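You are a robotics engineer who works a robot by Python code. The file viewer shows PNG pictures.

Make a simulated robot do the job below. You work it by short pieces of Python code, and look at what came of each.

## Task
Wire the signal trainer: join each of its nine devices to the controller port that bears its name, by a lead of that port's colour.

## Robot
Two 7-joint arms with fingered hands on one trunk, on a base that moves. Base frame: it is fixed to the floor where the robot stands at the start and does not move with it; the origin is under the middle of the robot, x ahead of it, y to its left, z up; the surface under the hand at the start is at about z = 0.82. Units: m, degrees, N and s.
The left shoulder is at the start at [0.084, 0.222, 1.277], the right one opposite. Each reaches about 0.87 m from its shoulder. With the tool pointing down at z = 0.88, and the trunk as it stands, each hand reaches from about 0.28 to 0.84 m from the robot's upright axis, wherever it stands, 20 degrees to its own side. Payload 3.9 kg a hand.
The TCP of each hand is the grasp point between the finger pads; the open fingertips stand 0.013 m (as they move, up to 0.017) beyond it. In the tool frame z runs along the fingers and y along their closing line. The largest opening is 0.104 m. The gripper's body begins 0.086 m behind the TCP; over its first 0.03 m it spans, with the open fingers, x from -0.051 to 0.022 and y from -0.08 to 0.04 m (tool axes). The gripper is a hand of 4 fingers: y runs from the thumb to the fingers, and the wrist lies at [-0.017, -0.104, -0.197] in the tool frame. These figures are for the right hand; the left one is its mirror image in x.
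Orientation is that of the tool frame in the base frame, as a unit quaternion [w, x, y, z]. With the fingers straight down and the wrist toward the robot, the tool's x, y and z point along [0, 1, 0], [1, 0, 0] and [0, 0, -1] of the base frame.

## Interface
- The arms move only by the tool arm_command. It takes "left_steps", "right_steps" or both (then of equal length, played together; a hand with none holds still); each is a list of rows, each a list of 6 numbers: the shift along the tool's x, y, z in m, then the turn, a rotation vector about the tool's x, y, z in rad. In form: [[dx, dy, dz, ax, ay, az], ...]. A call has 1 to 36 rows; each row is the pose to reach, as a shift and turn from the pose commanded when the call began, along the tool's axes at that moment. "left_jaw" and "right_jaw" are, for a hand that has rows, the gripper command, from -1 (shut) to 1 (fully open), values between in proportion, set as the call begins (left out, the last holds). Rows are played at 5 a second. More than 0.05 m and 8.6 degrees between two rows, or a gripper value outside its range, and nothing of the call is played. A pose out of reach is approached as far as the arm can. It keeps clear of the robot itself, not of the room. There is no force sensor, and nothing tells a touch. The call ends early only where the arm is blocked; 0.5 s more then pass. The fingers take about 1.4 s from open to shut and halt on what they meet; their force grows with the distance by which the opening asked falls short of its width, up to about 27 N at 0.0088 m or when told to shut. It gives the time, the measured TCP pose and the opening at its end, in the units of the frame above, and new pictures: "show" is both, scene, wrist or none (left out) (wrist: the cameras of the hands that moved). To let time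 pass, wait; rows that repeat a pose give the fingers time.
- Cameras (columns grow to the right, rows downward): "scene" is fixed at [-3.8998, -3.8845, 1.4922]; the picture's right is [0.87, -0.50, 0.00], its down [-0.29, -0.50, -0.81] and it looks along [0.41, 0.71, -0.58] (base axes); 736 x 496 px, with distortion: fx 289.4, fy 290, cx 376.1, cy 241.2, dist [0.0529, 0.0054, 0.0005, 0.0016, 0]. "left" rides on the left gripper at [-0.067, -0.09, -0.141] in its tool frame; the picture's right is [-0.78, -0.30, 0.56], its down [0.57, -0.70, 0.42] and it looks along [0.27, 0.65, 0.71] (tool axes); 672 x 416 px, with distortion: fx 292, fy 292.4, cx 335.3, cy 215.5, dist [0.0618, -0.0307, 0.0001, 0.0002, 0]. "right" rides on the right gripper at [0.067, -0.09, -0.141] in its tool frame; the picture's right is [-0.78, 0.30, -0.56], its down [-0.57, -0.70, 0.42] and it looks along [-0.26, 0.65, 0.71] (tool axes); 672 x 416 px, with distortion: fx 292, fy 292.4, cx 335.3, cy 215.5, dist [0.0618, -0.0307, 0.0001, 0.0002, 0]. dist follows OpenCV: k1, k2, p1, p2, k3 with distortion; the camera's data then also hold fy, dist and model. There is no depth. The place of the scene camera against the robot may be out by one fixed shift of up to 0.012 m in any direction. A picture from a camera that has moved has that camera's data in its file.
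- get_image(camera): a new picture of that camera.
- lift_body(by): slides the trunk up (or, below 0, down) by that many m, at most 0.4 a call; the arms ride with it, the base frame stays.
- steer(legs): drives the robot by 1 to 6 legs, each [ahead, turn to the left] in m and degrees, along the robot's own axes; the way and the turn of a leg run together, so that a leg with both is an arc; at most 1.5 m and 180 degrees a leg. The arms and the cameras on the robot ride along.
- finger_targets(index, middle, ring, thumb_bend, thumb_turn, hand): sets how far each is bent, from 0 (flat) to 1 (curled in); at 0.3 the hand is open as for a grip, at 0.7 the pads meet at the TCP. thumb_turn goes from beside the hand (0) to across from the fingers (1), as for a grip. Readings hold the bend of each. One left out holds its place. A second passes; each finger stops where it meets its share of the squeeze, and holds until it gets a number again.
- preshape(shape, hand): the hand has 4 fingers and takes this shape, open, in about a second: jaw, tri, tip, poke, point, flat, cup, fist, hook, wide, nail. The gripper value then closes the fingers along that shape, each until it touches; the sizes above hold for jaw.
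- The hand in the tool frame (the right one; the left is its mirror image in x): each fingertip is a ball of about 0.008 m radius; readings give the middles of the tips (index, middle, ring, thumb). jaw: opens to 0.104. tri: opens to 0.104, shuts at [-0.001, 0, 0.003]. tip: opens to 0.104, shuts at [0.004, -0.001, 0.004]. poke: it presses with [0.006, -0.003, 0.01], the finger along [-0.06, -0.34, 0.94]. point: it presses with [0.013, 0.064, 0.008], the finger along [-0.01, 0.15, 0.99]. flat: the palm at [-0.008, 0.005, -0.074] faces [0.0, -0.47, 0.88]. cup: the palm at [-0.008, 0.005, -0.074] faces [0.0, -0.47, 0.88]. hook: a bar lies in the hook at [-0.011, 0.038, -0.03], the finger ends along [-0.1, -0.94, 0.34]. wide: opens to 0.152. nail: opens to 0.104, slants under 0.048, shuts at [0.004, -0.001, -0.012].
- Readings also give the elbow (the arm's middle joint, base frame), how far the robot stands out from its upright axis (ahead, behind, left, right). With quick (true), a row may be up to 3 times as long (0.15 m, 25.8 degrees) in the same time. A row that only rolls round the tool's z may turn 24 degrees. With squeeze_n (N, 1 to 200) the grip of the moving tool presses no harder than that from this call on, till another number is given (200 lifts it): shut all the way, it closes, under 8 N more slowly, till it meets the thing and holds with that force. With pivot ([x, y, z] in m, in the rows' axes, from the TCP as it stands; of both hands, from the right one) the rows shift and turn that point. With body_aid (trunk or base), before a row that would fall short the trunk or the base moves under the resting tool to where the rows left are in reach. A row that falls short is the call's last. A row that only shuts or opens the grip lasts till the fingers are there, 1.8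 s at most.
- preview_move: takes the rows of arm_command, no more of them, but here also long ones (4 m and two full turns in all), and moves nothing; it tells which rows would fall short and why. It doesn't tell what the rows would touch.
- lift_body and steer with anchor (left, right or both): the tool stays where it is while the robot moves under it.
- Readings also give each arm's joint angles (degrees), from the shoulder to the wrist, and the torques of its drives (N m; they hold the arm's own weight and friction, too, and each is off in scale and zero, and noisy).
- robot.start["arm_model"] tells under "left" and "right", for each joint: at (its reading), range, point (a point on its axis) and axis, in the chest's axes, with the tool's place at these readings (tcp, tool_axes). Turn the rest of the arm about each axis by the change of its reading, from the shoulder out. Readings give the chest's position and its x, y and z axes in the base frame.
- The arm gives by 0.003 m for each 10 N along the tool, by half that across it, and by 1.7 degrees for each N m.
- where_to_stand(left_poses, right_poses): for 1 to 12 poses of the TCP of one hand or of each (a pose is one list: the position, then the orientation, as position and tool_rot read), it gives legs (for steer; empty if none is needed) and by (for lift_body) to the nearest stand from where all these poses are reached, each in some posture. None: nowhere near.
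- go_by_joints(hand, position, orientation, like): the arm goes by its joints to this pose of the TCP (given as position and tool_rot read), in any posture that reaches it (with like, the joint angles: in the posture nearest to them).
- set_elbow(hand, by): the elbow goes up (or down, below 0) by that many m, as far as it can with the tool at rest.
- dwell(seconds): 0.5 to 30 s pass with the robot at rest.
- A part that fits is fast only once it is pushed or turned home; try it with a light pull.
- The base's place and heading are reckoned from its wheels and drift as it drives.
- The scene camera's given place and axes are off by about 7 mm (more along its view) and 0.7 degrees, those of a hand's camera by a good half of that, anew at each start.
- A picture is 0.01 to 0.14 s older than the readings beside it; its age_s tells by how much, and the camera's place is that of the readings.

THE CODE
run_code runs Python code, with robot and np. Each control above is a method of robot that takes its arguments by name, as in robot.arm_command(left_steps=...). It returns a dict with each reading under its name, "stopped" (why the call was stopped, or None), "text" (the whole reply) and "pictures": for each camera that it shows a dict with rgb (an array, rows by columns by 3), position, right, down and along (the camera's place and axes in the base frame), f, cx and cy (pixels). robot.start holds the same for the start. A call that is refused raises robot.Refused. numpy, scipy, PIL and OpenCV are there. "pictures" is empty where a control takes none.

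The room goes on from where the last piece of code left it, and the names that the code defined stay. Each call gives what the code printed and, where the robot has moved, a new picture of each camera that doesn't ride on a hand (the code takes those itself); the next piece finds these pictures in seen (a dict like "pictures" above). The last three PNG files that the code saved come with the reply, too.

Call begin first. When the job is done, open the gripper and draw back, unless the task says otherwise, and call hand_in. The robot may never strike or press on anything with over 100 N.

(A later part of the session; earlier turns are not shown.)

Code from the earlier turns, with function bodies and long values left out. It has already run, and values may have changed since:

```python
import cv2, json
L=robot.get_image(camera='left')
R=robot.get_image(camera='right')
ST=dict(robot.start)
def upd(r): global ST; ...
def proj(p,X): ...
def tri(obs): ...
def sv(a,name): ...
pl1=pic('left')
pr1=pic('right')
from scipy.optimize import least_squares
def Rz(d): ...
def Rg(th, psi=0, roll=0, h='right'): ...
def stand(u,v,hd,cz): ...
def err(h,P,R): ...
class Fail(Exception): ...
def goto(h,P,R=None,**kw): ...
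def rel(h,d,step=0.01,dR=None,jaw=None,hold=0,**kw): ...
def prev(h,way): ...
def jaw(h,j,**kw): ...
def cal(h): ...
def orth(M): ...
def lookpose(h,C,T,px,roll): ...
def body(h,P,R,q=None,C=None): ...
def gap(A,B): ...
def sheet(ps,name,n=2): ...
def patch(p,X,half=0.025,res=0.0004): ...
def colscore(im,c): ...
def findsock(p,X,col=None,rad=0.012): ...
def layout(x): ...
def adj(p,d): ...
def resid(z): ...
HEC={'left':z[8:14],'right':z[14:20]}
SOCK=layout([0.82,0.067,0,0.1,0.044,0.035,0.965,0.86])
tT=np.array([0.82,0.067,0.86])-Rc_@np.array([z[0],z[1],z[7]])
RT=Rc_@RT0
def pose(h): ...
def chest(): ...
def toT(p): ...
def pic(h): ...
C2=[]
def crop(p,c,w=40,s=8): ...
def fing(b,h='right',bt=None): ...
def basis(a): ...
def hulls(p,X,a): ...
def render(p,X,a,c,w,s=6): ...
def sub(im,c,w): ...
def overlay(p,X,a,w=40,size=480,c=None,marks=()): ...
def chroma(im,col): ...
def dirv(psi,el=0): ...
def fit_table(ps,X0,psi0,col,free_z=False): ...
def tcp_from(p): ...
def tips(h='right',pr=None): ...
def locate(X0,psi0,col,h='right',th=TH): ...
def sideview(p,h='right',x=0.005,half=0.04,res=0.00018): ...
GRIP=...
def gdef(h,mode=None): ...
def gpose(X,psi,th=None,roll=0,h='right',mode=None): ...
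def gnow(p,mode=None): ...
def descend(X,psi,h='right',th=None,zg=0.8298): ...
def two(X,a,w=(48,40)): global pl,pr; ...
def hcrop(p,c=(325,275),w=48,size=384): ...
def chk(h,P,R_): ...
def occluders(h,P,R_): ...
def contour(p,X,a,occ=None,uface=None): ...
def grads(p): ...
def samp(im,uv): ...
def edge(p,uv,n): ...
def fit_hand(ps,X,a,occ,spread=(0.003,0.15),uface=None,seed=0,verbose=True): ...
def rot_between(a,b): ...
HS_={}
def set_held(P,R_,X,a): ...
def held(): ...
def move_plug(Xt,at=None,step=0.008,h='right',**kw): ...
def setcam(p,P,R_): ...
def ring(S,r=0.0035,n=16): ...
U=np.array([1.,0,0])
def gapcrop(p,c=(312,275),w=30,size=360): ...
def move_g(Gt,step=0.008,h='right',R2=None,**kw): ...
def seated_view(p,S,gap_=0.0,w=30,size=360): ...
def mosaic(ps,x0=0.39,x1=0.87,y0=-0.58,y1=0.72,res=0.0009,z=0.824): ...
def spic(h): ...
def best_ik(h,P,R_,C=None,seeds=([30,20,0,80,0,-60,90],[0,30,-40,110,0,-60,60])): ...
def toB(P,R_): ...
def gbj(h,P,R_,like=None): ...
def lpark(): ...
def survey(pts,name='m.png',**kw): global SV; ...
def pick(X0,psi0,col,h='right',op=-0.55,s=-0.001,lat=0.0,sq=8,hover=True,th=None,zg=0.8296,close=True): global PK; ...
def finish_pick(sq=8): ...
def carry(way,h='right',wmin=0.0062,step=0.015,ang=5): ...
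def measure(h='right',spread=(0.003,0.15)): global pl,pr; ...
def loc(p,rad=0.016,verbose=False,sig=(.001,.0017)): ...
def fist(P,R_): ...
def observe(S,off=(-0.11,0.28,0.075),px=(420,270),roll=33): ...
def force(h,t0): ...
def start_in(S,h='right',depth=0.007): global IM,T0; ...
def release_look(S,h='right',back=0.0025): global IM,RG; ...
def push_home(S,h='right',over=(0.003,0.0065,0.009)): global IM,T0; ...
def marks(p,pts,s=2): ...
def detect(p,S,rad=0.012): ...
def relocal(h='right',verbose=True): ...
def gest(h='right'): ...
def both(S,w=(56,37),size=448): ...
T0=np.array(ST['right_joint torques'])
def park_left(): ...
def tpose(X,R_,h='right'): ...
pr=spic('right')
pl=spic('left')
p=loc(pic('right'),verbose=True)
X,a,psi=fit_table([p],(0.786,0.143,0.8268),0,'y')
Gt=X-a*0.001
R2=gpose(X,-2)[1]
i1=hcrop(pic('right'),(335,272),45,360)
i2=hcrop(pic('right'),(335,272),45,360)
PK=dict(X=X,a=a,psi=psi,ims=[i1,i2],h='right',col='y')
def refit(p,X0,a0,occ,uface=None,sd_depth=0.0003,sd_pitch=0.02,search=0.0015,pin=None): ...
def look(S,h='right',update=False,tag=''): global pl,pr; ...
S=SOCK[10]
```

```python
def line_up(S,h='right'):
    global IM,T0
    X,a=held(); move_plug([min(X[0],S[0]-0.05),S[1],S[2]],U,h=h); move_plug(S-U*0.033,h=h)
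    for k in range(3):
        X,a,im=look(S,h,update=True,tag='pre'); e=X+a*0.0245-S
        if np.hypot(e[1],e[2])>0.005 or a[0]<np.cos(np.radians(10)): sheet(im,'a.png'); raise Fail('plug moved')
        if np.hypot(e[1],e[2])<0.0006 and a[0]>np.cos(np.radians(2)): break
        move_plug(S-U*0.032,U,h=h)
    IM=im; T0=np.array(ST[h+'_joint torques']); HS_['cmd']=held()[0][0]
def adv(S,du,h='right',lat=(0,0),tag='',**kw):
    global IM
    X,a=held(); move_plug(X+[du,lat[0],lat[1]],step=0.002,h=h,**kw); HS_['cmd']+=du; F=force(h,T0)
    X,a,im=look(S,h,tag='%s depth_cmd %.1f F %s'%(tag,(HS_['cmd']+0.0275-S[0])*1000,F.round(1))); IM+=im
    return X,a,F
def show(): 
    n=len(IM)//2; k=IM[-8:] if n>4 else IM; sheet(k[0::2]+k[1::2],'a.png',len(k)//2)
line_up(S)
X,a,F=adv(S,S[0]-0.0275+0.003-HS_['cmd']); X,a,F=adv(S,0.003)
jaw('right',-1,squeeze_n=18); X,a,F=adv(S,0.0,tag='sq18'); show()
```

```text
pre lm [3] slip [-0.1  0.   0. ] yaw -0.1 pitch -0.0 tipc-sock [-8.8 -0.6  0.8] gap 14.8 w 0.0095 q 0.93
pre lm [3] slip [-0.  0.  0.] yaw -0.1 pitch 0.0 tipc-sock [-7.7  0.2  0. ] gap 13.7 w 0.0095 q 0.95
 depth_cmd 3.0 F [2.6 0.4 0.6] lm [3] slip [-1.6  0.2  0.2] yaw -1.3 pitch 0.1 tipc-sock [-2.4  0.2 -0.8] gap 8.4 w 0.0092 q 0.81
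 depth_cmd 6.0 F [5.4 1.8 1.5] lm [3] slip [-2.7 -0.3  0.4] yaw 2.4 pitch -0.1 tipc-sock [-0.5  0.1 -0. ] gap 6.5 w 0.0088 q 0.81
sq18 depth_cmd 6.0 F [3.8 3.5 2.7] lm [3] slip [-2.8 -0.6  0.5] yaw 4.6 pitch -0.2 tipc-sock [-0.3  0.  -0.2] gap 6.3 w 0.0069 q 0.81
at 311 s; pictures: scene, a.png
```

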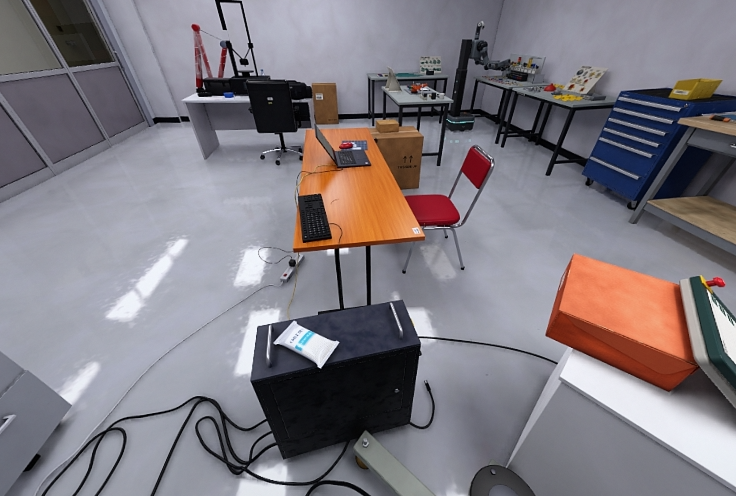

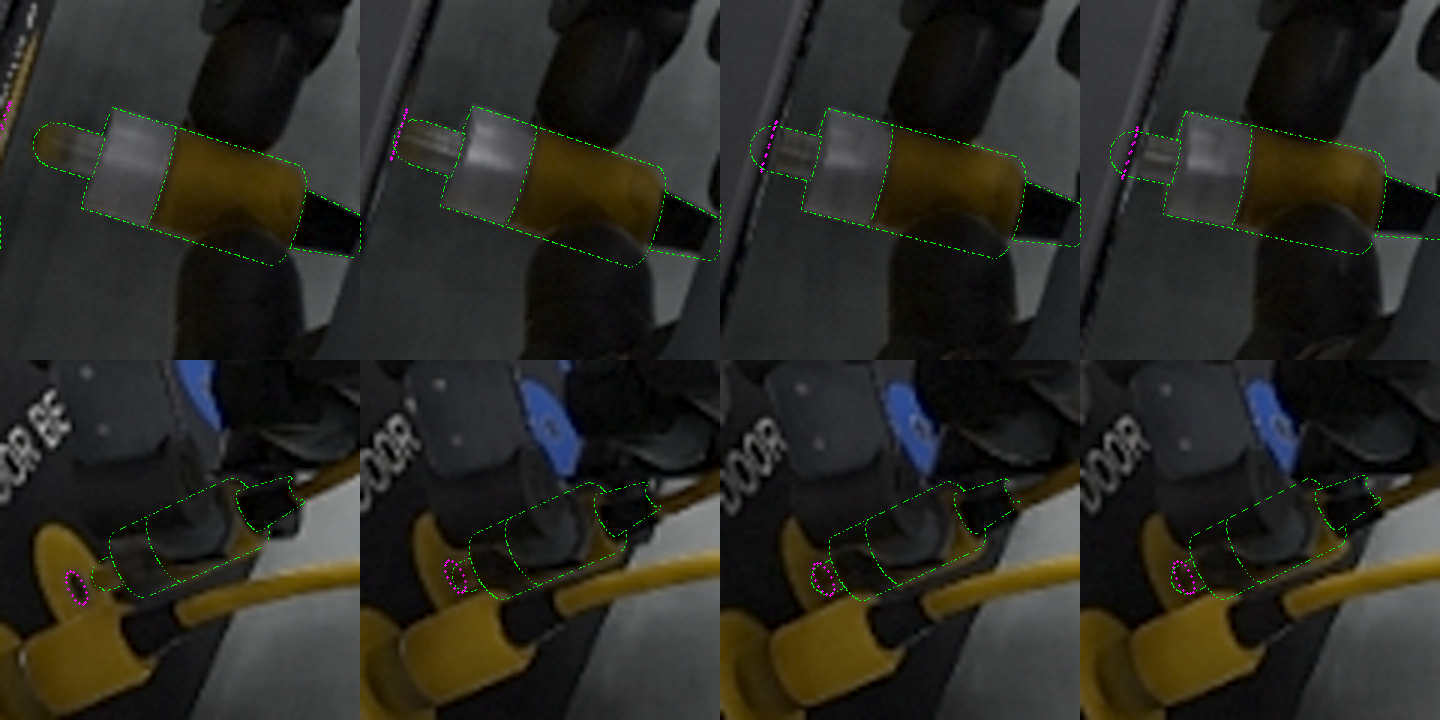

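```python
for k in range(4):
    lat=np.clip((S-X)[1:]*0.8,-0.0015,0.0015)
    X,a,F=adv(S,0.0025,lat=lat); g_=S[0]-(X+a*0.0185)[0]
    if g_<0.0008 or F[0]>20 or ST['right_width']<0.004 or (X-held()[0])[0]<-0.0065: break
show()
```

```text
depth_cmd 8.5 F [7.9 4.5 2.7] lm [3] slip [-3.1 -0.6  0.5] yaw 4.0 pitch -0.3 tipc-sock [-0.3  0.3 -0.2] gap 6.3 w 0.0069 q 0.79
 depth_cmd 11.0 F [9.  5.4 4.1] lm [3] slip [-3.3 -0.6  0.5] yaw 3.2 pitch -0.3 tipc-sock [ 0.5  0.1 -0.5] gap 5.5 w 0.0068 q 0.77
 depth_cmd 13.5 F [11.   7.2  4.5] lm [3] slip [-0.2 -0.7  0.1] yaw 3.0 pitch -0.3 tipc-sock [ 4.4  0.2 -1.2] gap 1.6 w 0.0068 q 0.63
 depth_cmd 16.0 F [7.9 7.  4.8] lm [3] slip [-3.  -0.8  0.5] yaw 1.7 pitch -0.3 tipc-sock [5.7 0.4 0.8] gap 0.3 w 0.0065 q 0.79
at 314 s; pictures: scene, a.png
```

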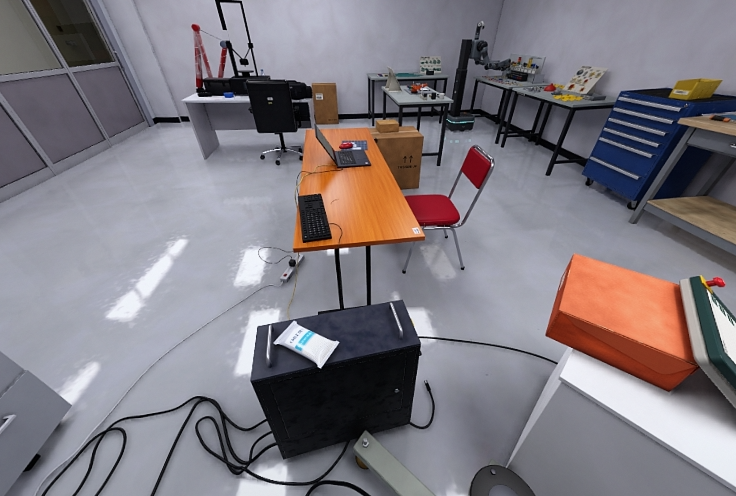

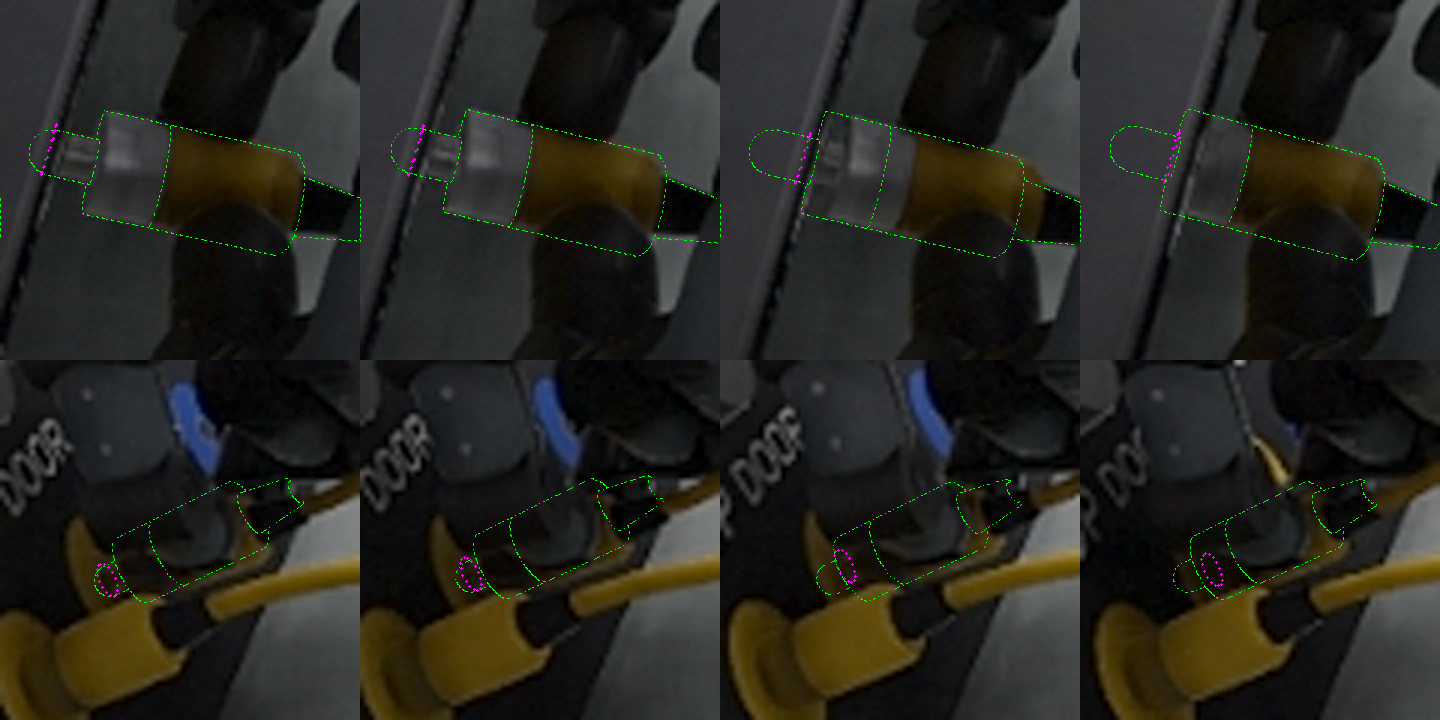

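```python
def finish(S,h='right',extra=0.002,up=(-0.012,0,0.03)):
    global IM
    X,a=held(); move_plug(X+U*extra,step=0.002,h=h); F=force(h,T0); print('final F',F.round(1))
    X,a=held(); move_plug(X-np.clip(F*[0.0005,0.0002,0.0002],-0.008,0.008),step=0.003,h=h); print('unloaded F',force(h,T0).round(1))
    jaw(h,-0.55); rel(h,up,step=0.008); rel(h,[-0.035,0,0.0],step=0.012); return verify(S,h)
def verify(S,h='right'):
    global pr,pl
    o='left' if h=='right' else 'right'; pr=loc(pic(h),verbose=True); pl=loc(pic(o),verbose=True)
    X,a,q=refit(pr,S-U*0.0185,U,None,S[0],search=0.002); g_=(S[0]-(X+a*0.0185)[0])*1000; print('VERIFY gap %.1f mm, lateral'%g_,((X-S)[1:]*1000).round(1),'q %.2f'%q)
    sheet([seated_view(pr,S,w=56,size=448),seated_view(pl,S,w=32,size=448),cv2.resize(pr['rgb'],(724,448))[:,100:548]],'b.png',3); return g_
finish(S)
```

```text
final F [11.6  6.6  4.8]
unloaded F [3.  6.3 4.1]
right loc [3, 11] [ 0.6 -0.6  0.4 -1.6 -0.9  0.7] res 0.09
left loc [4, 12] [-0.3  0.3 -0.2 -0.2 -0.3  0.2] res 0.03
VERIFY gap 0.4 mm, lateral [ 0.9 -0.1] q 0.93
at 320 s; pictures: scene, b.png
```

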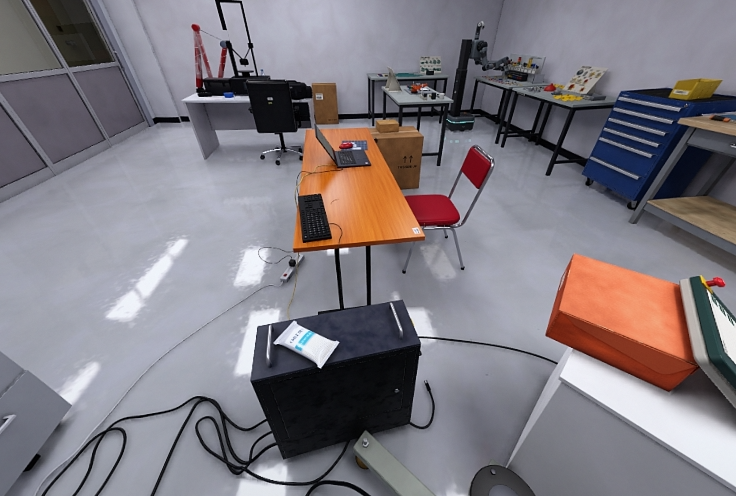

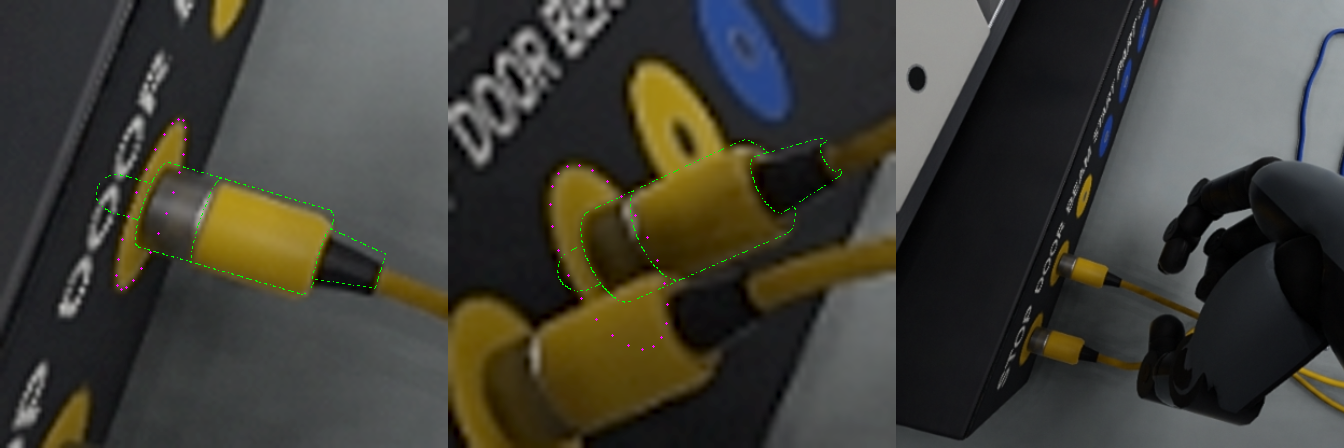

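```python
ps0=[toT(x) for x in (L['pictures']['left'],R['pictures']['right'],pl1,pr1)]
ps0=[adj(p,HEC[h]) for p,h in zip(ps0,('left','right','left','right'))]
for p,h in zip(ps0,('left','right','left','right')): p['h']=h
ps0=[loc(p,sig=(.006,.008),verbose=True) for p in ps0]
hf=lambda x:(np.array(x)+.5)/2-.5
print('lamp top',tri([(ps0[1],hf((626,74))),(ps0[2],hf((574,200))),(C2[12],(336,7))]))
print('horn front',tri([(ps0[3],hf((432,40))),(ps0[2],hf((881,84))),(C2[6],(164,131)),(ps0[1],hf((712,338)))]))
print('post L top',tri([(ps0[3],hf((565,12))),(C2[6],(215,12))]))
print('post R top',tri([(ps0[3],hf((617,60))),(C2[6],(272,3))]))
print('cam lens',tri([(ps0[3],hf((637,213))),(C2[6],(364,84))]))
c=pr['position']; print(c)
sv(marks(pl,np.array([c+[du,0,dz] for du in (0,0.01,0.02,0.03) for dz in (-0.01,0,0.01,0.02,0.03,0.04)]),3)[:600,700:1500],'a.png')
```

```text
left loc [0, 1, 2, 3, 9, 10, 11, 12, 13] [-0.  -0.6  0.4 -0.4  0.4  2.4] res 0.10
right loc [1, 2, 3, 4, 5, 6, 9, 10, 11, 12, 13, 14, 15, 16, 17] [-0.7  0.8 -0.4 -2.   0.9  3.5] res 0.08
left loc [3, 4, 5, 6, 9, 10, 11, 12, 13, 14, 15, 16, 17] [ 0.2 -0.1 -1.1  3.3  2.5  3.3] res 0.11
right loc [4, 5, 6, 7, 8, 10, 11, 12, 13, 14, 15, 16, 17] [-0.8  2.1 -0.7 -1.4  2.6  6.3] res 0.09
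lamp top (array([0.8783, 0.1644, 1.1179]), [array([-0.7055, -1.0987]), array([-0.6948, -1.1504]), array([2.0445, 1.691 ])])
horn front (array([ 0.8634, -0.0334,  1.0402]), [array([ 0.1625, -0.9551]), array([ 0.1384, -0.2494]), array([0.5907, 1.4299]), array([0.0088, 0.1363])])
post L top (array([ 0.8822, -0.1092,  1.118 ]), [array([0.1287, 0.7074]), array([-1.0211, -0.775 ])])
post R top (array([ 0.8823, -0.1569,  1.118 ]), [array([0.0459, 1.0835]), array([-1.3485, -1.3758])])
cam lens (array([ 0.8611, -0.2337,  1.0409]), [array([-0.1609,  0.5506]), array([-0.4855, -0.8115])])
[0.7822 0.2116 1.0551]
at 320 s; pictures: a.png
```

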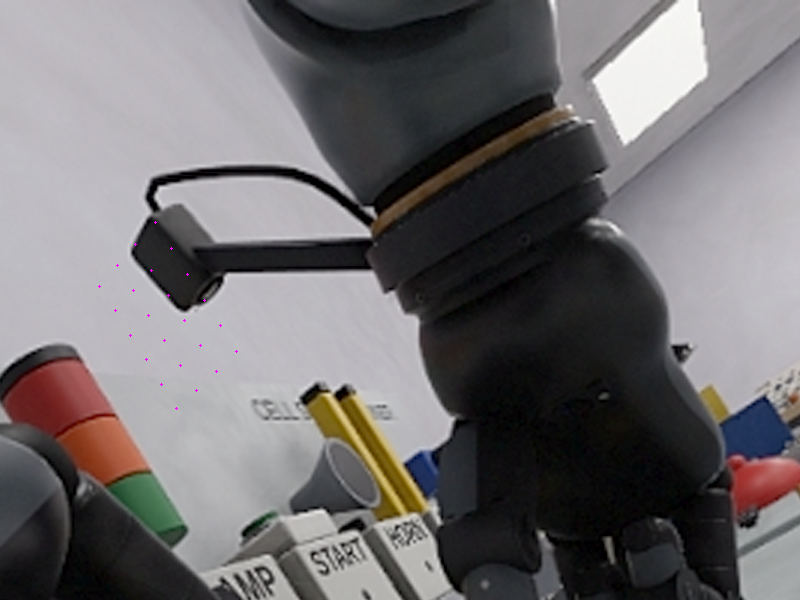

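```python
def heading(): return np.degrees(np.arctan2(chest()[1][1,0],chest()[1][0,0]))
def rf(x,y,z): c,Rc=chest(); return c*[1,1,0]+Rz(heading())@np.array([x,y,0])+[0,0,z]
def rpark(): return rf(0.47,-0.27,1.05),Rz(heading())@Rg(15,90)
def lpark(): return rf(0.47,0.31,1.05),Rz(heading())@Rg(15,-90,0,'left')
def park(h):
    P,R_=pose(h); P2,R2=lpark() if h=='left' else rpark(); s=1 if h=='left' else -1
    if P[0]>0.7 or P[2]<0.95: goto(h,[min(P[0],0.70),P[1]+0.03*s,max(P[2]+0.02,0.97)],step=0.04)
    goto(h,P2,R2,step=0.04,ang=8)
def reframe(ps,verbose=True):
    global RT,tT
    def ap(p,x):
        q=dict(p); Rr=Rz(x[2]); c=chest()[0]*[1,1,0]
        for k in('right','down','along'): q[k]=Rr@p[k]
        q['position']=Rr@(p['position']-c)+c+[x[0],x[1],0]; return q
    x=np.zeros(3)
    for rad in (0.016,0.008,0.006):
        ob=[detect(ap(p,x),SOCK,rad) for p in ps]
        def res(y):
            o=[y[:3]/[0.02,0.02,2]]
            for k,(p,d) in enumerate(zip(ps,ob)):
                e=y[3+6*k:9+6*k]; o.append(e/([.0008]*3+[.0015]*3))
                if d: o.append(((proj(adj(ap(p,y),e),SOCK[list(d)])-np.array([f[0] for f in d.values()]))/0.2).ravel())
            return np.concatenate(o)
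        s=least_squares(res,np.r_[x,np.zeros(6*len(ps))],loss='soft_l1',x_scale=np.r_[1e-3,1e-3,.1,[1e-3]*6*len(ps)]); x=s.x[:3]
    print('reframe',x*[1000,1000,1],[len(o) for o in ob],'cost %.1f'%s.cost)
    if sum(len(o) for o in ob)<4: raise Fail('too few landmarks')
    Rr=Rz(x[2]); c=chest()[0]*[1,1,0]; RT=Rr@RT; tT=Rr@(tT-c)+c+[x[0],x[1],0]; print('stand',chest()[0],'heading %.1f'%heading())
def drive(u,v,hd=0):
    c=chest()[0]; d=np.array([u-c[0],v-c[1]]); h0=heading(); n=np.linalg.norm(d); wrap=lambda x:(x+180)%360-180
    if n<0.02: legs=[[0,wrap(hd-h0)]]
    else:
        b=np.degrees(np.arctan2(d[1],d[0]))
        if abs(wrap(b-h0))>100: b=wrap(b+180); n=-n
        legs=[[0,wrap(b-h0)],[n,0],[0,wrap(hd-b)]]
    r=upd(robot.steer(legs=[[float(a),float(b)] for a,b in legs])); print('drove',np.round(legs,2).tolist(),r['stopped'],chest()[0],heading())
    if r['stopped']: raise Fail(r['stopped'])
park('left'); park('right'); print(ST['left_joint angles'],ST['right_joint angles'],ST['stands out'])
drive(0.195,0.235,0)
ps=[pic('left'),pic('right')]; goto('right',pose('right')[0]+[-0.03,-0.08,-0.04],Rg(15,70)); ps.append(pic('right'))
reframe(ps); sheet(ps,'a.png')
```

```text
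[-17.6, 66.9, 12.5, 137.1, 60.9, -63.4, 40.6] [-4.7, 40.1, 5.7, 139.3, 44.2, -85.8, 33.6] [0.531, 0.242, 0.57, 0.49]
drove [[0.0, -88.13], [0.22, 0.0], [0.0, 86.12]] None [0.2043 0.2305 1.2723] 0.021209396306969816
reframe [-0.9024  0.3779  0.337 ] [6, 10, 11] cost 3.9
stand [0.2037 0.2307 1.2723] heading 0.3
at 339 s; pictures: scene, a.png
```

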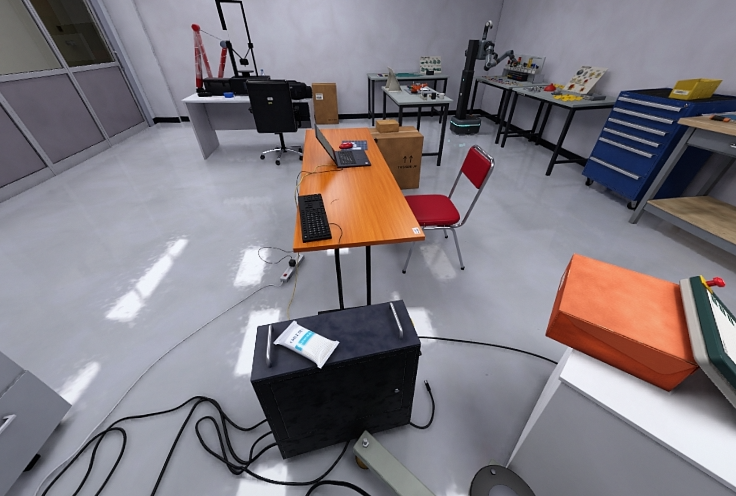

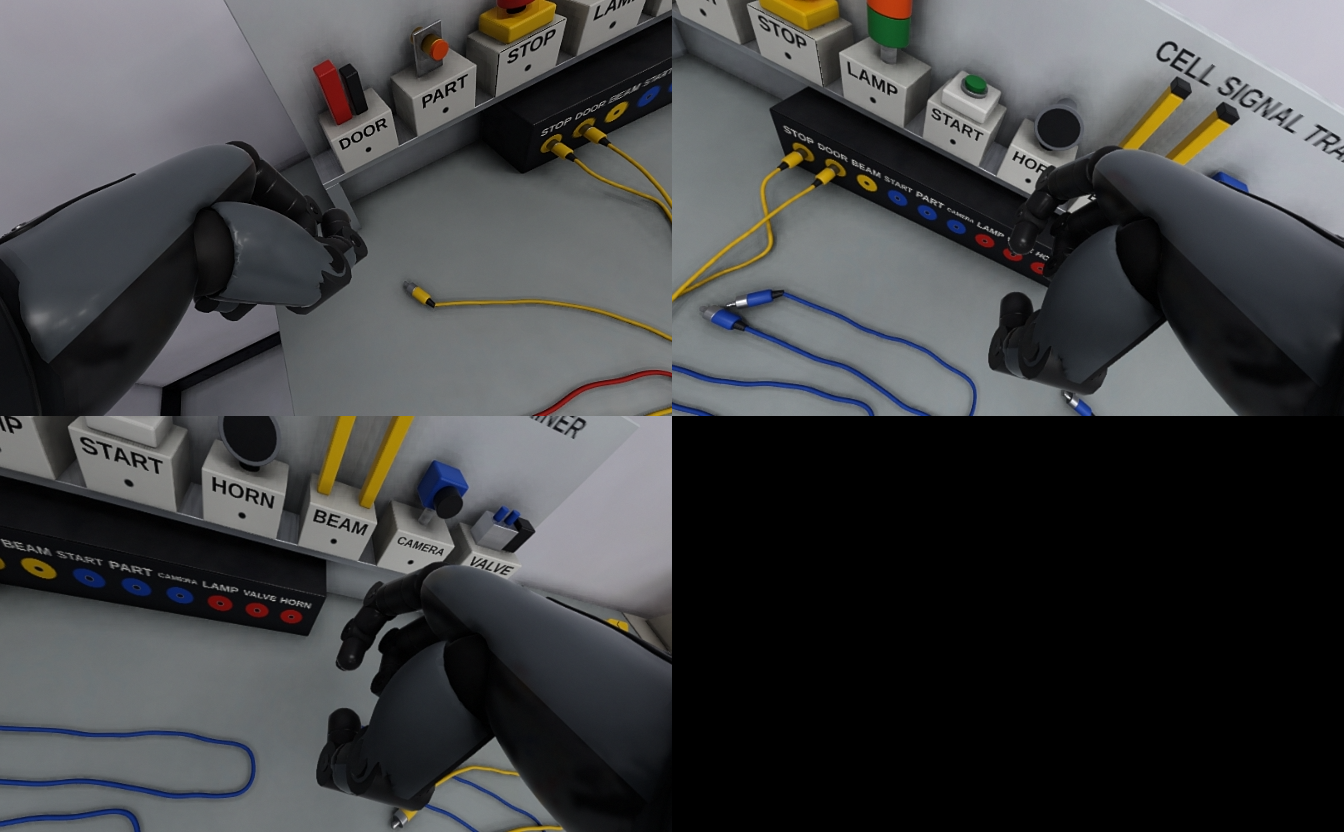

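```python
goto('right',*gpose([0.58,-0.32,0.92],110),step=0.04,ang=8); SV=[spic('right')]; print(ST['right_joint angles'])
goto('right',*gpose([0.56,-0.42,0.94],100),step=0.04,ang=8); SV.append(spic('right')); print(ST['right_joint angles'])
sv(mosaic(SV,0.42,0.8,-0.58,-0.05,0.0004),'m.png')
```

```text
[-14.1, 46.4, 32.7, 88.0, 84.0, -85.0, -22.8]
[-10.0, 53.4, 37.9, 70.0, 84.6, -85.9, -25.9]
at 342 s; pictures: scene, m.png
```

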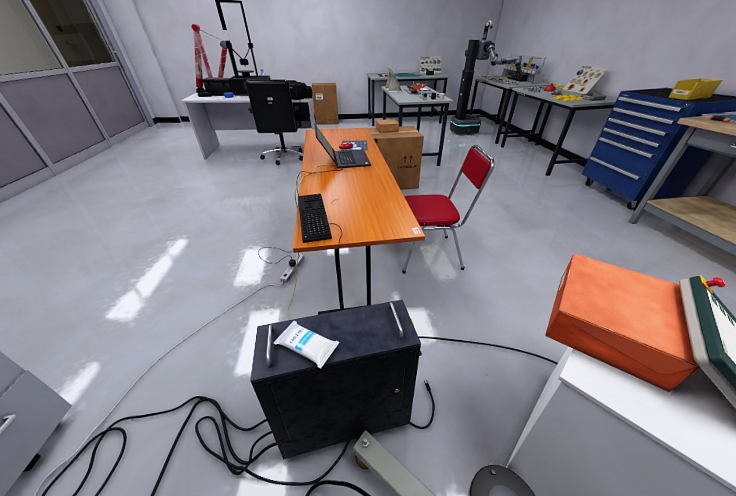

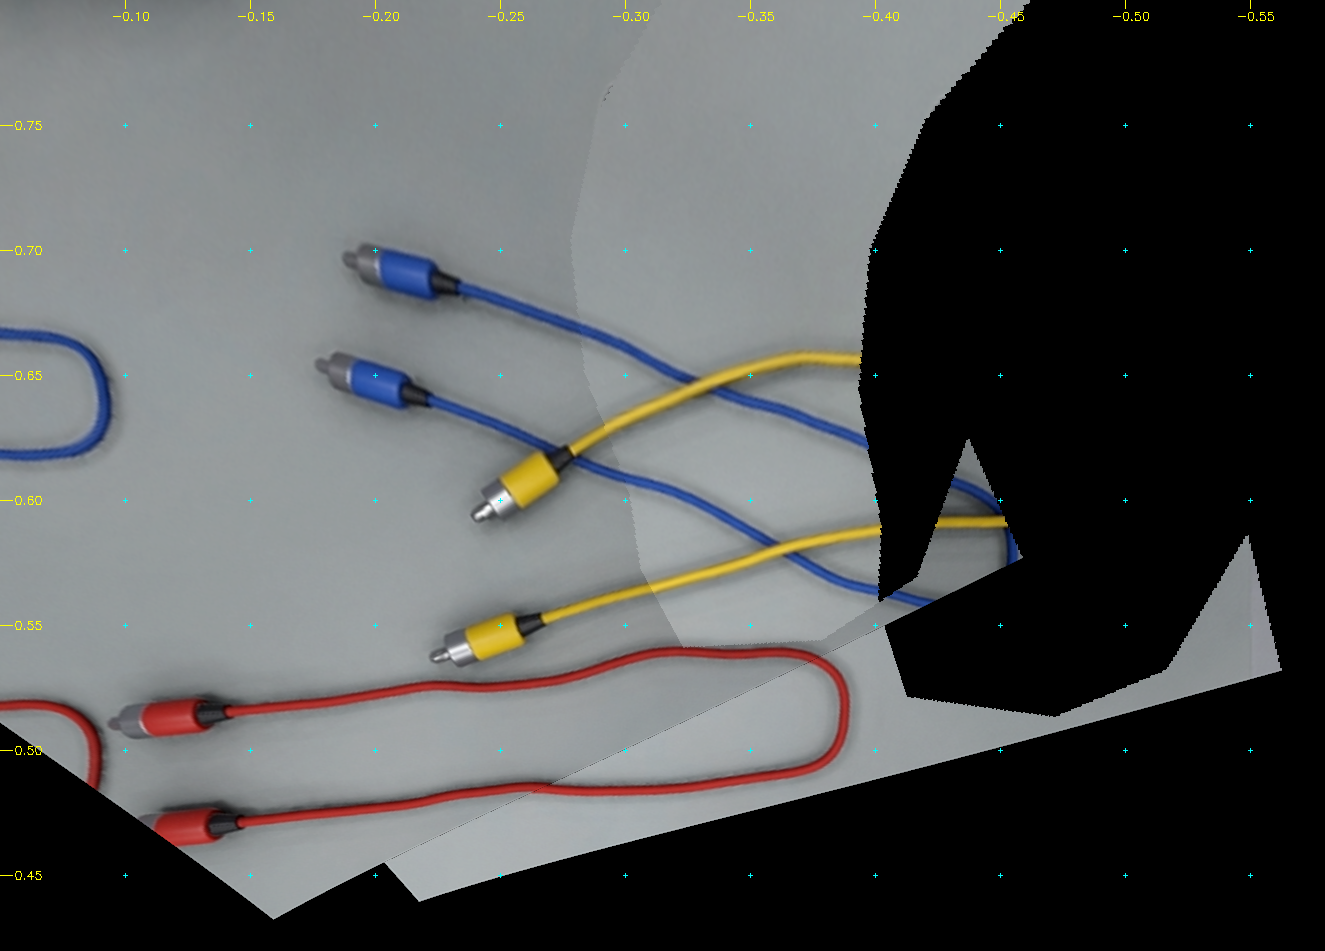

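```python
goto('right',*gpose([0.62,-0.31,0.92],120))
pick((0.608,-0.262),127,'y',op=-0.6,lat=0.0005)
```

```text
plug at [ 0.607  -0.263   0.8268] psi 124.5
down [5.8, 12.84, 4.46, 4.34, -0.52, 0.25, -0.14] [-4.9, 42.3, 18.8, 77.5, 80.4, -82.4, -37.1]
width 0.0086 0.0071 [0.0082, 0.009, -0.0113] [0.0002, -0.0137, -0.0132]
at 350 s; pictures: scene, a.png
```

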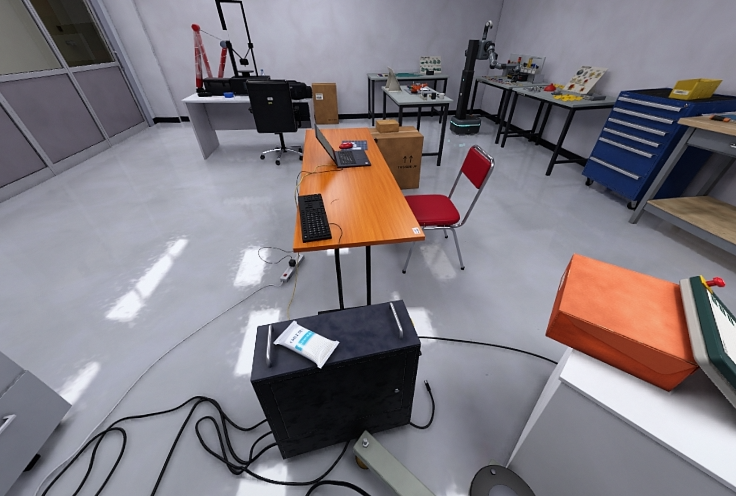

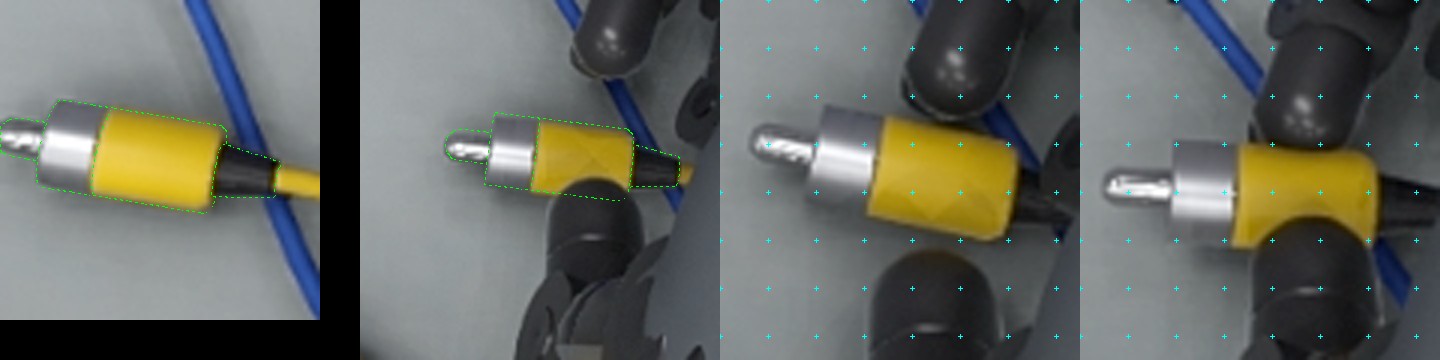

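```python
def place(Xg,psi,h='right'):
    goto(h,*gpose([Xg[0],Xg[1],0.842],psi,None,0,h),step=0.012,ang=5)
    HS_['P'],HS_['R']=tcp_from(loc(pic(h))); move_g([Xg[0],Xg[1],0.8308],0.004,h); jaw(h,-0.55); rel(h,[0,0,0.02],step=0.007)
if carry([([0.66,-0.28,0.862],105,0),([0.745,-0.30,0.855],80,0)],wmin=0.0055):
    place((0.745,-0.30),80); pick((0.745,-0.30),80,'y')
```

```text
[0.66, -0.28, 0.862] 0.0071 [ -4  41  21  82  74 -75 -17]
[0.745, -0.3, 0.855] 0.007 [  5  38  17  75  57 -60   8]
plug at [ 0.7442 -0.2957  0.8268] psi 65.2
down [10.07, 10.59, 3.85, 7.32, -0.71, 0.76, -0.05] [1.6, 31.0, 15.8, 80.0, 40.8, -53.6, 27.0]
width 0.0071 0.0068 [0.0079, 0.0077, -0.0123] [-0.0004, -0.0149, -0.0129]
at 364 s; pictures: scene, c.png, a.png
```

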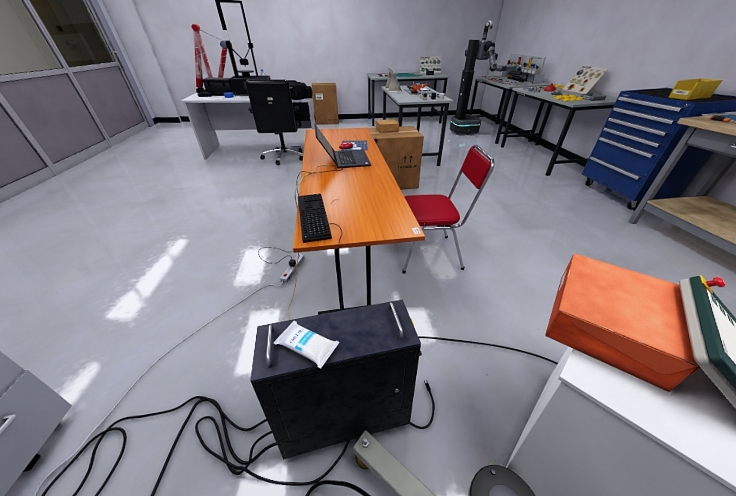

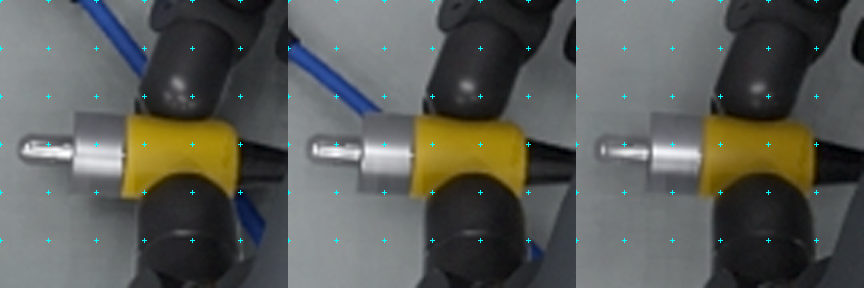

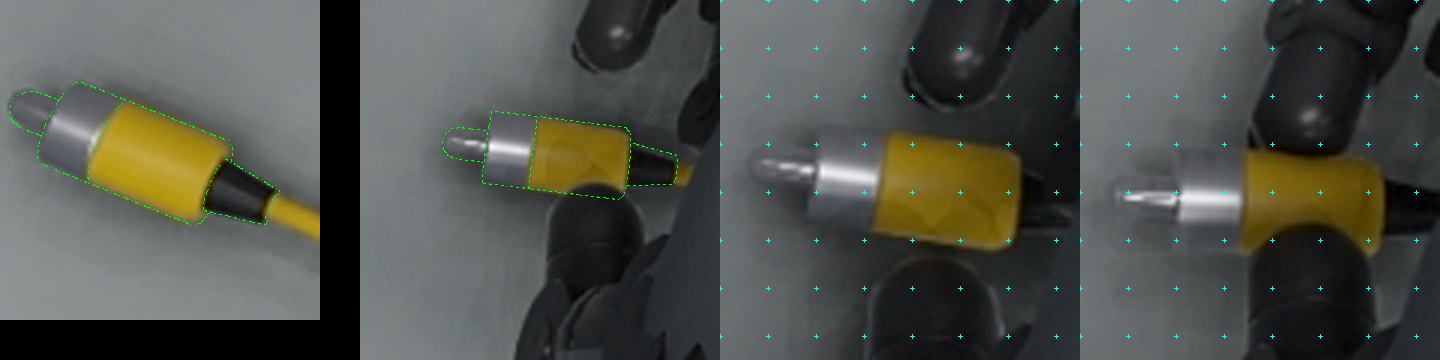

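```python
g=gest().copy(); rel('right',[0,0,-0.014],step=0.005); HS_['P']=HS_['P']+[0,0,0.001]; jaw('right',-0.55)
move_g([g[0],g[1],0.8385],0.004); move_g([g[0],g[1],0.836],0.004); T0=np.array(ST['right_joint torques']); ims=[]
for z_ in (0.834,0.832,0.8305,0.829,0.8275,0.826):
    move_g([g[0],g[1],z_],0.004); p=loc(pic('right')); F=force('right',T0); print(z_,F.round(1),'seen',gnow(p),list(p['obs']),'read',(pose('right')[0]+pose('right')[1]@GRIP['nail'][0])[2].round(4),ST['right_fingertips'][0],ST['right_fingertips'][3]); ims.append(hcrop(p,(335,272),45,360))
    if F[2]<-7: break
sheet(ims,'a.png',3)
```

```text
0.834 [-0.5 -0.1  0.6] seen [ 0.7429 -0.2958  0.8339] [] read 0.8354 [0.0087, 0.0184, -0.0118] [0.0012, -0.0216, -0.0127]
0.832 [-0.9 -0.1  0.9] seen [ 0.7423 -0.2951  0.8323] [] read 0.8334 [0.0087, 0.0184, -0.0118] [0.0012, -0.0216, -0.0127]
0.8305 [-1.3 -0.1  1.3] seen [ 0.7436 -0.2936  0.8326] [] read 0.8321 [0.0087, 0.0184, -0.0118] [0.0012, -0.0216, -0.0127]
0.829 [-1.9  0.1  1.2] seen [ 0.744  -0.2945  0.8321] [] read 0.8306 [0.0087, 0.0184, -0.0118] [0.0012, -0.0216, -0.0127]
0.8275 [-0.6 -0.1  0.7] seen [ 0.7424 -0.294   0.8295] [] read 0.8304 [0.0087, 0.0184, -0.0118] [0.0012, -0.0216, -0.0127]
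0.826 [-2.4  0.2 -0.5] seen [ 0.7432 -0.2959  0.8291] [] read 0.828 [0.0087, 0.0185, -0.0118] [0.0012, -0.0216, -0.0127]
at 370 s; pictures: scene, a.png
```

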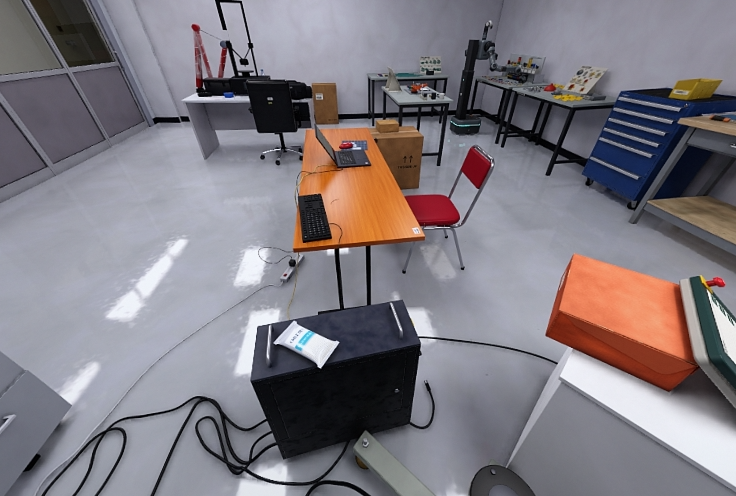

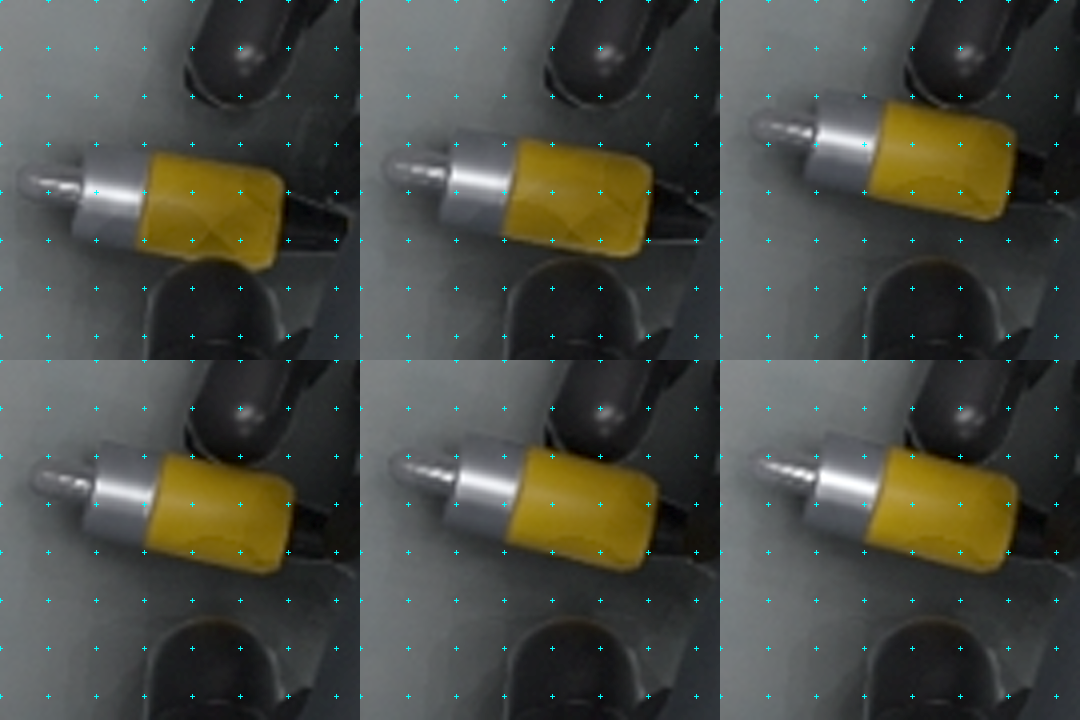

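```python
ims=[]
for z_ in (0.8245,0.823,0.8215,0.820):
    move_g([g[0],g[1],z_],0.004); p=loc(pic('right')); F=force('right',T0); print(z_,F.round(1),'seen',gnow(p),list(p['obs']),'read',(pose('right')[0]+pose('right')[1]@GRIP['nail'][0])[2].round(4),ST['right_fingertips']); ims.append(hcrop(p,(345,272),60,360))
    if F[2]<-6: break
sheet(ims,'a.png',4)
```

```text
0.8245 [-0.8  0.9 -4.1] seen [ 0.7431 -0.2953  0.8289] [] read 0.8279 [[0.0087, 0.0185, -0.0118], [-0.0111, -0.0035, -0.0463], [-0.0293, -0.0075, -0.0538], [0.0012, -0.0216, -0.0127]]
0.823 [-2.4  1.1 -5.1] seen [ 0.7444 -0.2959  0.8287] [] read 0.8294 [[0.0085, 0.0172, -0.0121], [-0.0111, -0.0035, -0.0463], [-0.0293, -0.0075, -0.0538], [0.0012, -0.0216, -0.0127]]
0.8215 [-1.4  1.3 -6.7] seen [ 0.7436 -0.2963  0.8295] [] read 0.8295 [[0.009, 0.0183, -0.0122], [-0.0111, -0.0035, -0.0463], [-0.0293, -0.0075, -0.0538], [0.0012, -0.0216, -0.0127]]
at 372 s; pictures: scene, a.png
```

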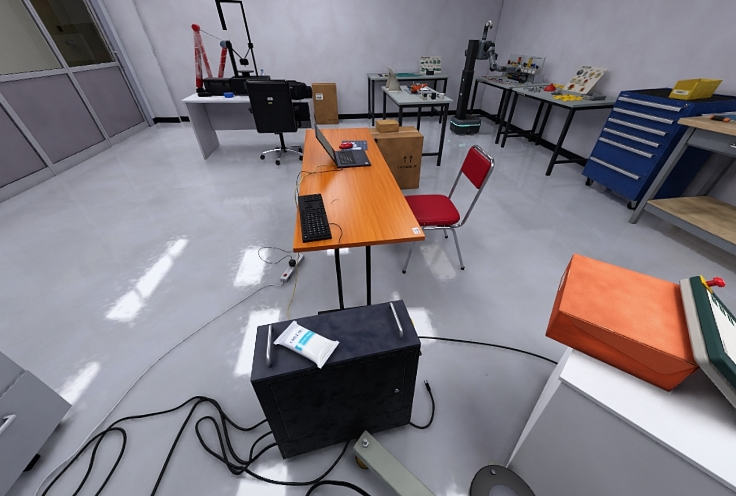

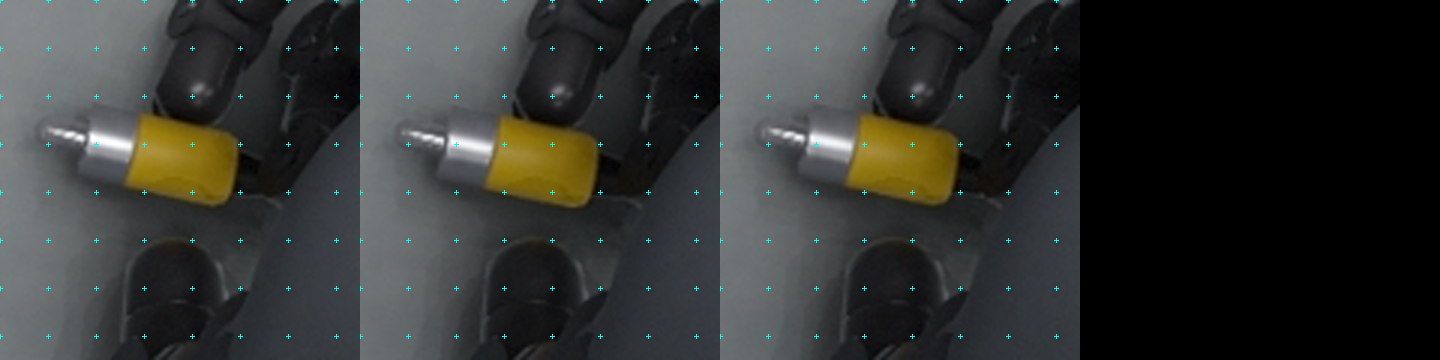

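```python
n_=np.array([np.sin(np.radians(65)),-np.cos(np.radians(65))])*0.0025
move_g([g[0],g[1],0.828],0.004); move_g([g[0]+n_[0],g[1]+n_[1],0.828],0.004); move_g([g[0]+n_[0],g[1]+n_[1],0.8252],0.004)
PK['ims']=[hcrop(pic('right'),(335,272),45,360)]; finish_pick(8)
```

```text
width 0.0102 0.0074 [0.0078, 0.0091, -0.0112] [0.0, -0.0152, -0.0131]
at 377 s; pictures: scene, a.png
```

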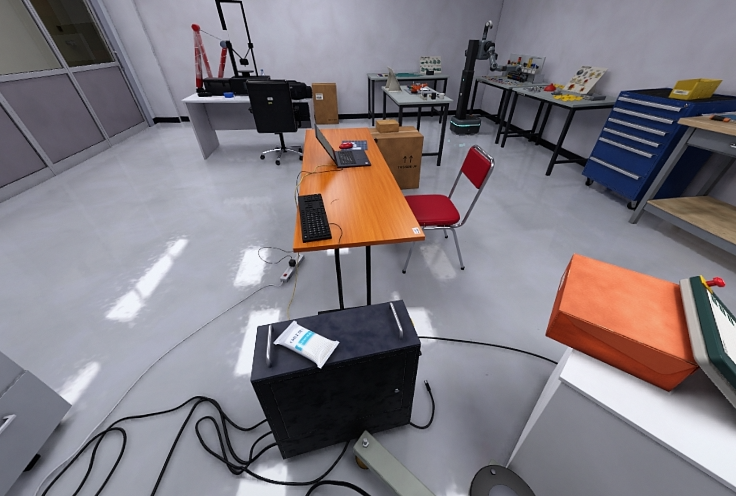

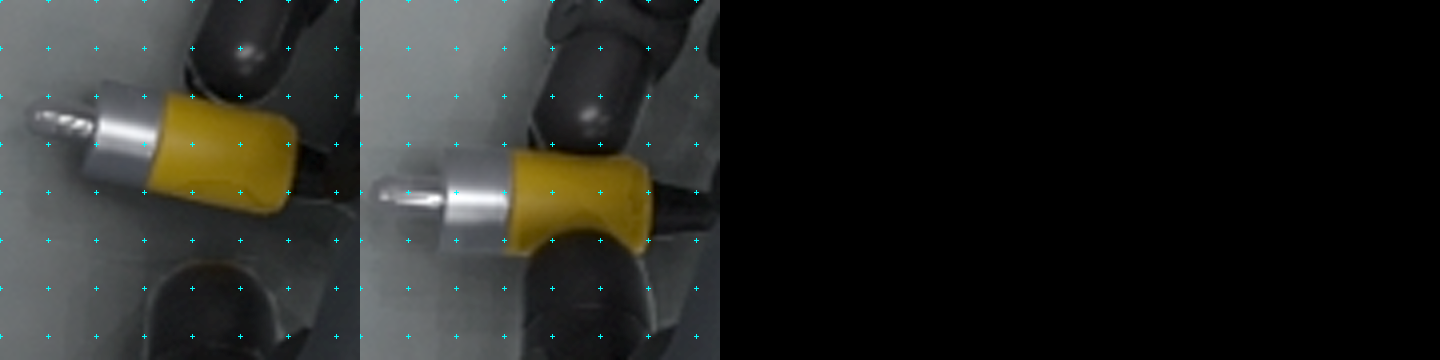

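```python
def observe(S,off=(-0.11,0.28,0.075),px=(420,270),roll=33):
    T=S-[0.04 if S[2]<0.9 else 0.07,0,0]; P,R_=lookpose('left',T+off,T,px,roll); A=fist(P,R_)
    g_=gap(A,body('right',*pose('right'),ST['right_joint angles']))
    print('obs',P,'zmin %.3f umax %.3f gap %.3f'%((A[:,2]-A[:,3]).min(),(A[:,0]+A[:,3]).max(),g_))
    if g_<0.03: raise Fail('too close')
    P0=pose('left')[0]
    if np.linalg.norm(P0-P)>0.12: goto('left',P+[-0.05,0.03,0.03],R_,step=0.04,ang=8)
    goto('left',P,R_); print('left',np.round(ST['left_joint angles']))
S=SOCK[6]
if carry([([0.745,-0.27,0.89],50,5),([0.75,-0.20,0.95],20,15),([0.775,-0.133,0.969],-4,20)],wmin=0.0055):
    observe(S); measure()
```

```text
[0.745, -0.27, 0.89] 0.007 [  1  26  17  94  25 -67  52]
[0.75, -0.2, 0.95] 0.0067 [  8  16  12 105   3 -93  87]
[0.775, -0.133, 0.969] 0.0067 [  16   12    3  102   -6 -105  118]
obs [0.7794 0.0018 1.0205] zmin 1.002 umax 0.825 gap 0.071
left [ 69.  24. -91.  80.  64.  23.  13.]
right loc [6, 7] [ 0.1 -0.3 -0.   0.1  0.1  0.3] res 0.01
left loc [5, 6, 7, 17] [-1.9  0.1  0.6 -0.7  0.7  0.5] res 0.11
 plug [ 0.7774 -0.1301  0.9663] yaw -0.3 pitch 4.4 tip [ 0.8018 -0.1302  0.9682] [(198, 216), (75, 91)] rms 0.53 sd [0.0469 0.0431 0.1071 0.1717 0.4977]
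  in grip (along,side,down) mm [ 1.6011 -2.9861  2.1398] angles [-4.7609 -3.0953]
at 387 s; pictures: scene, c.png, a.png, b.png
```

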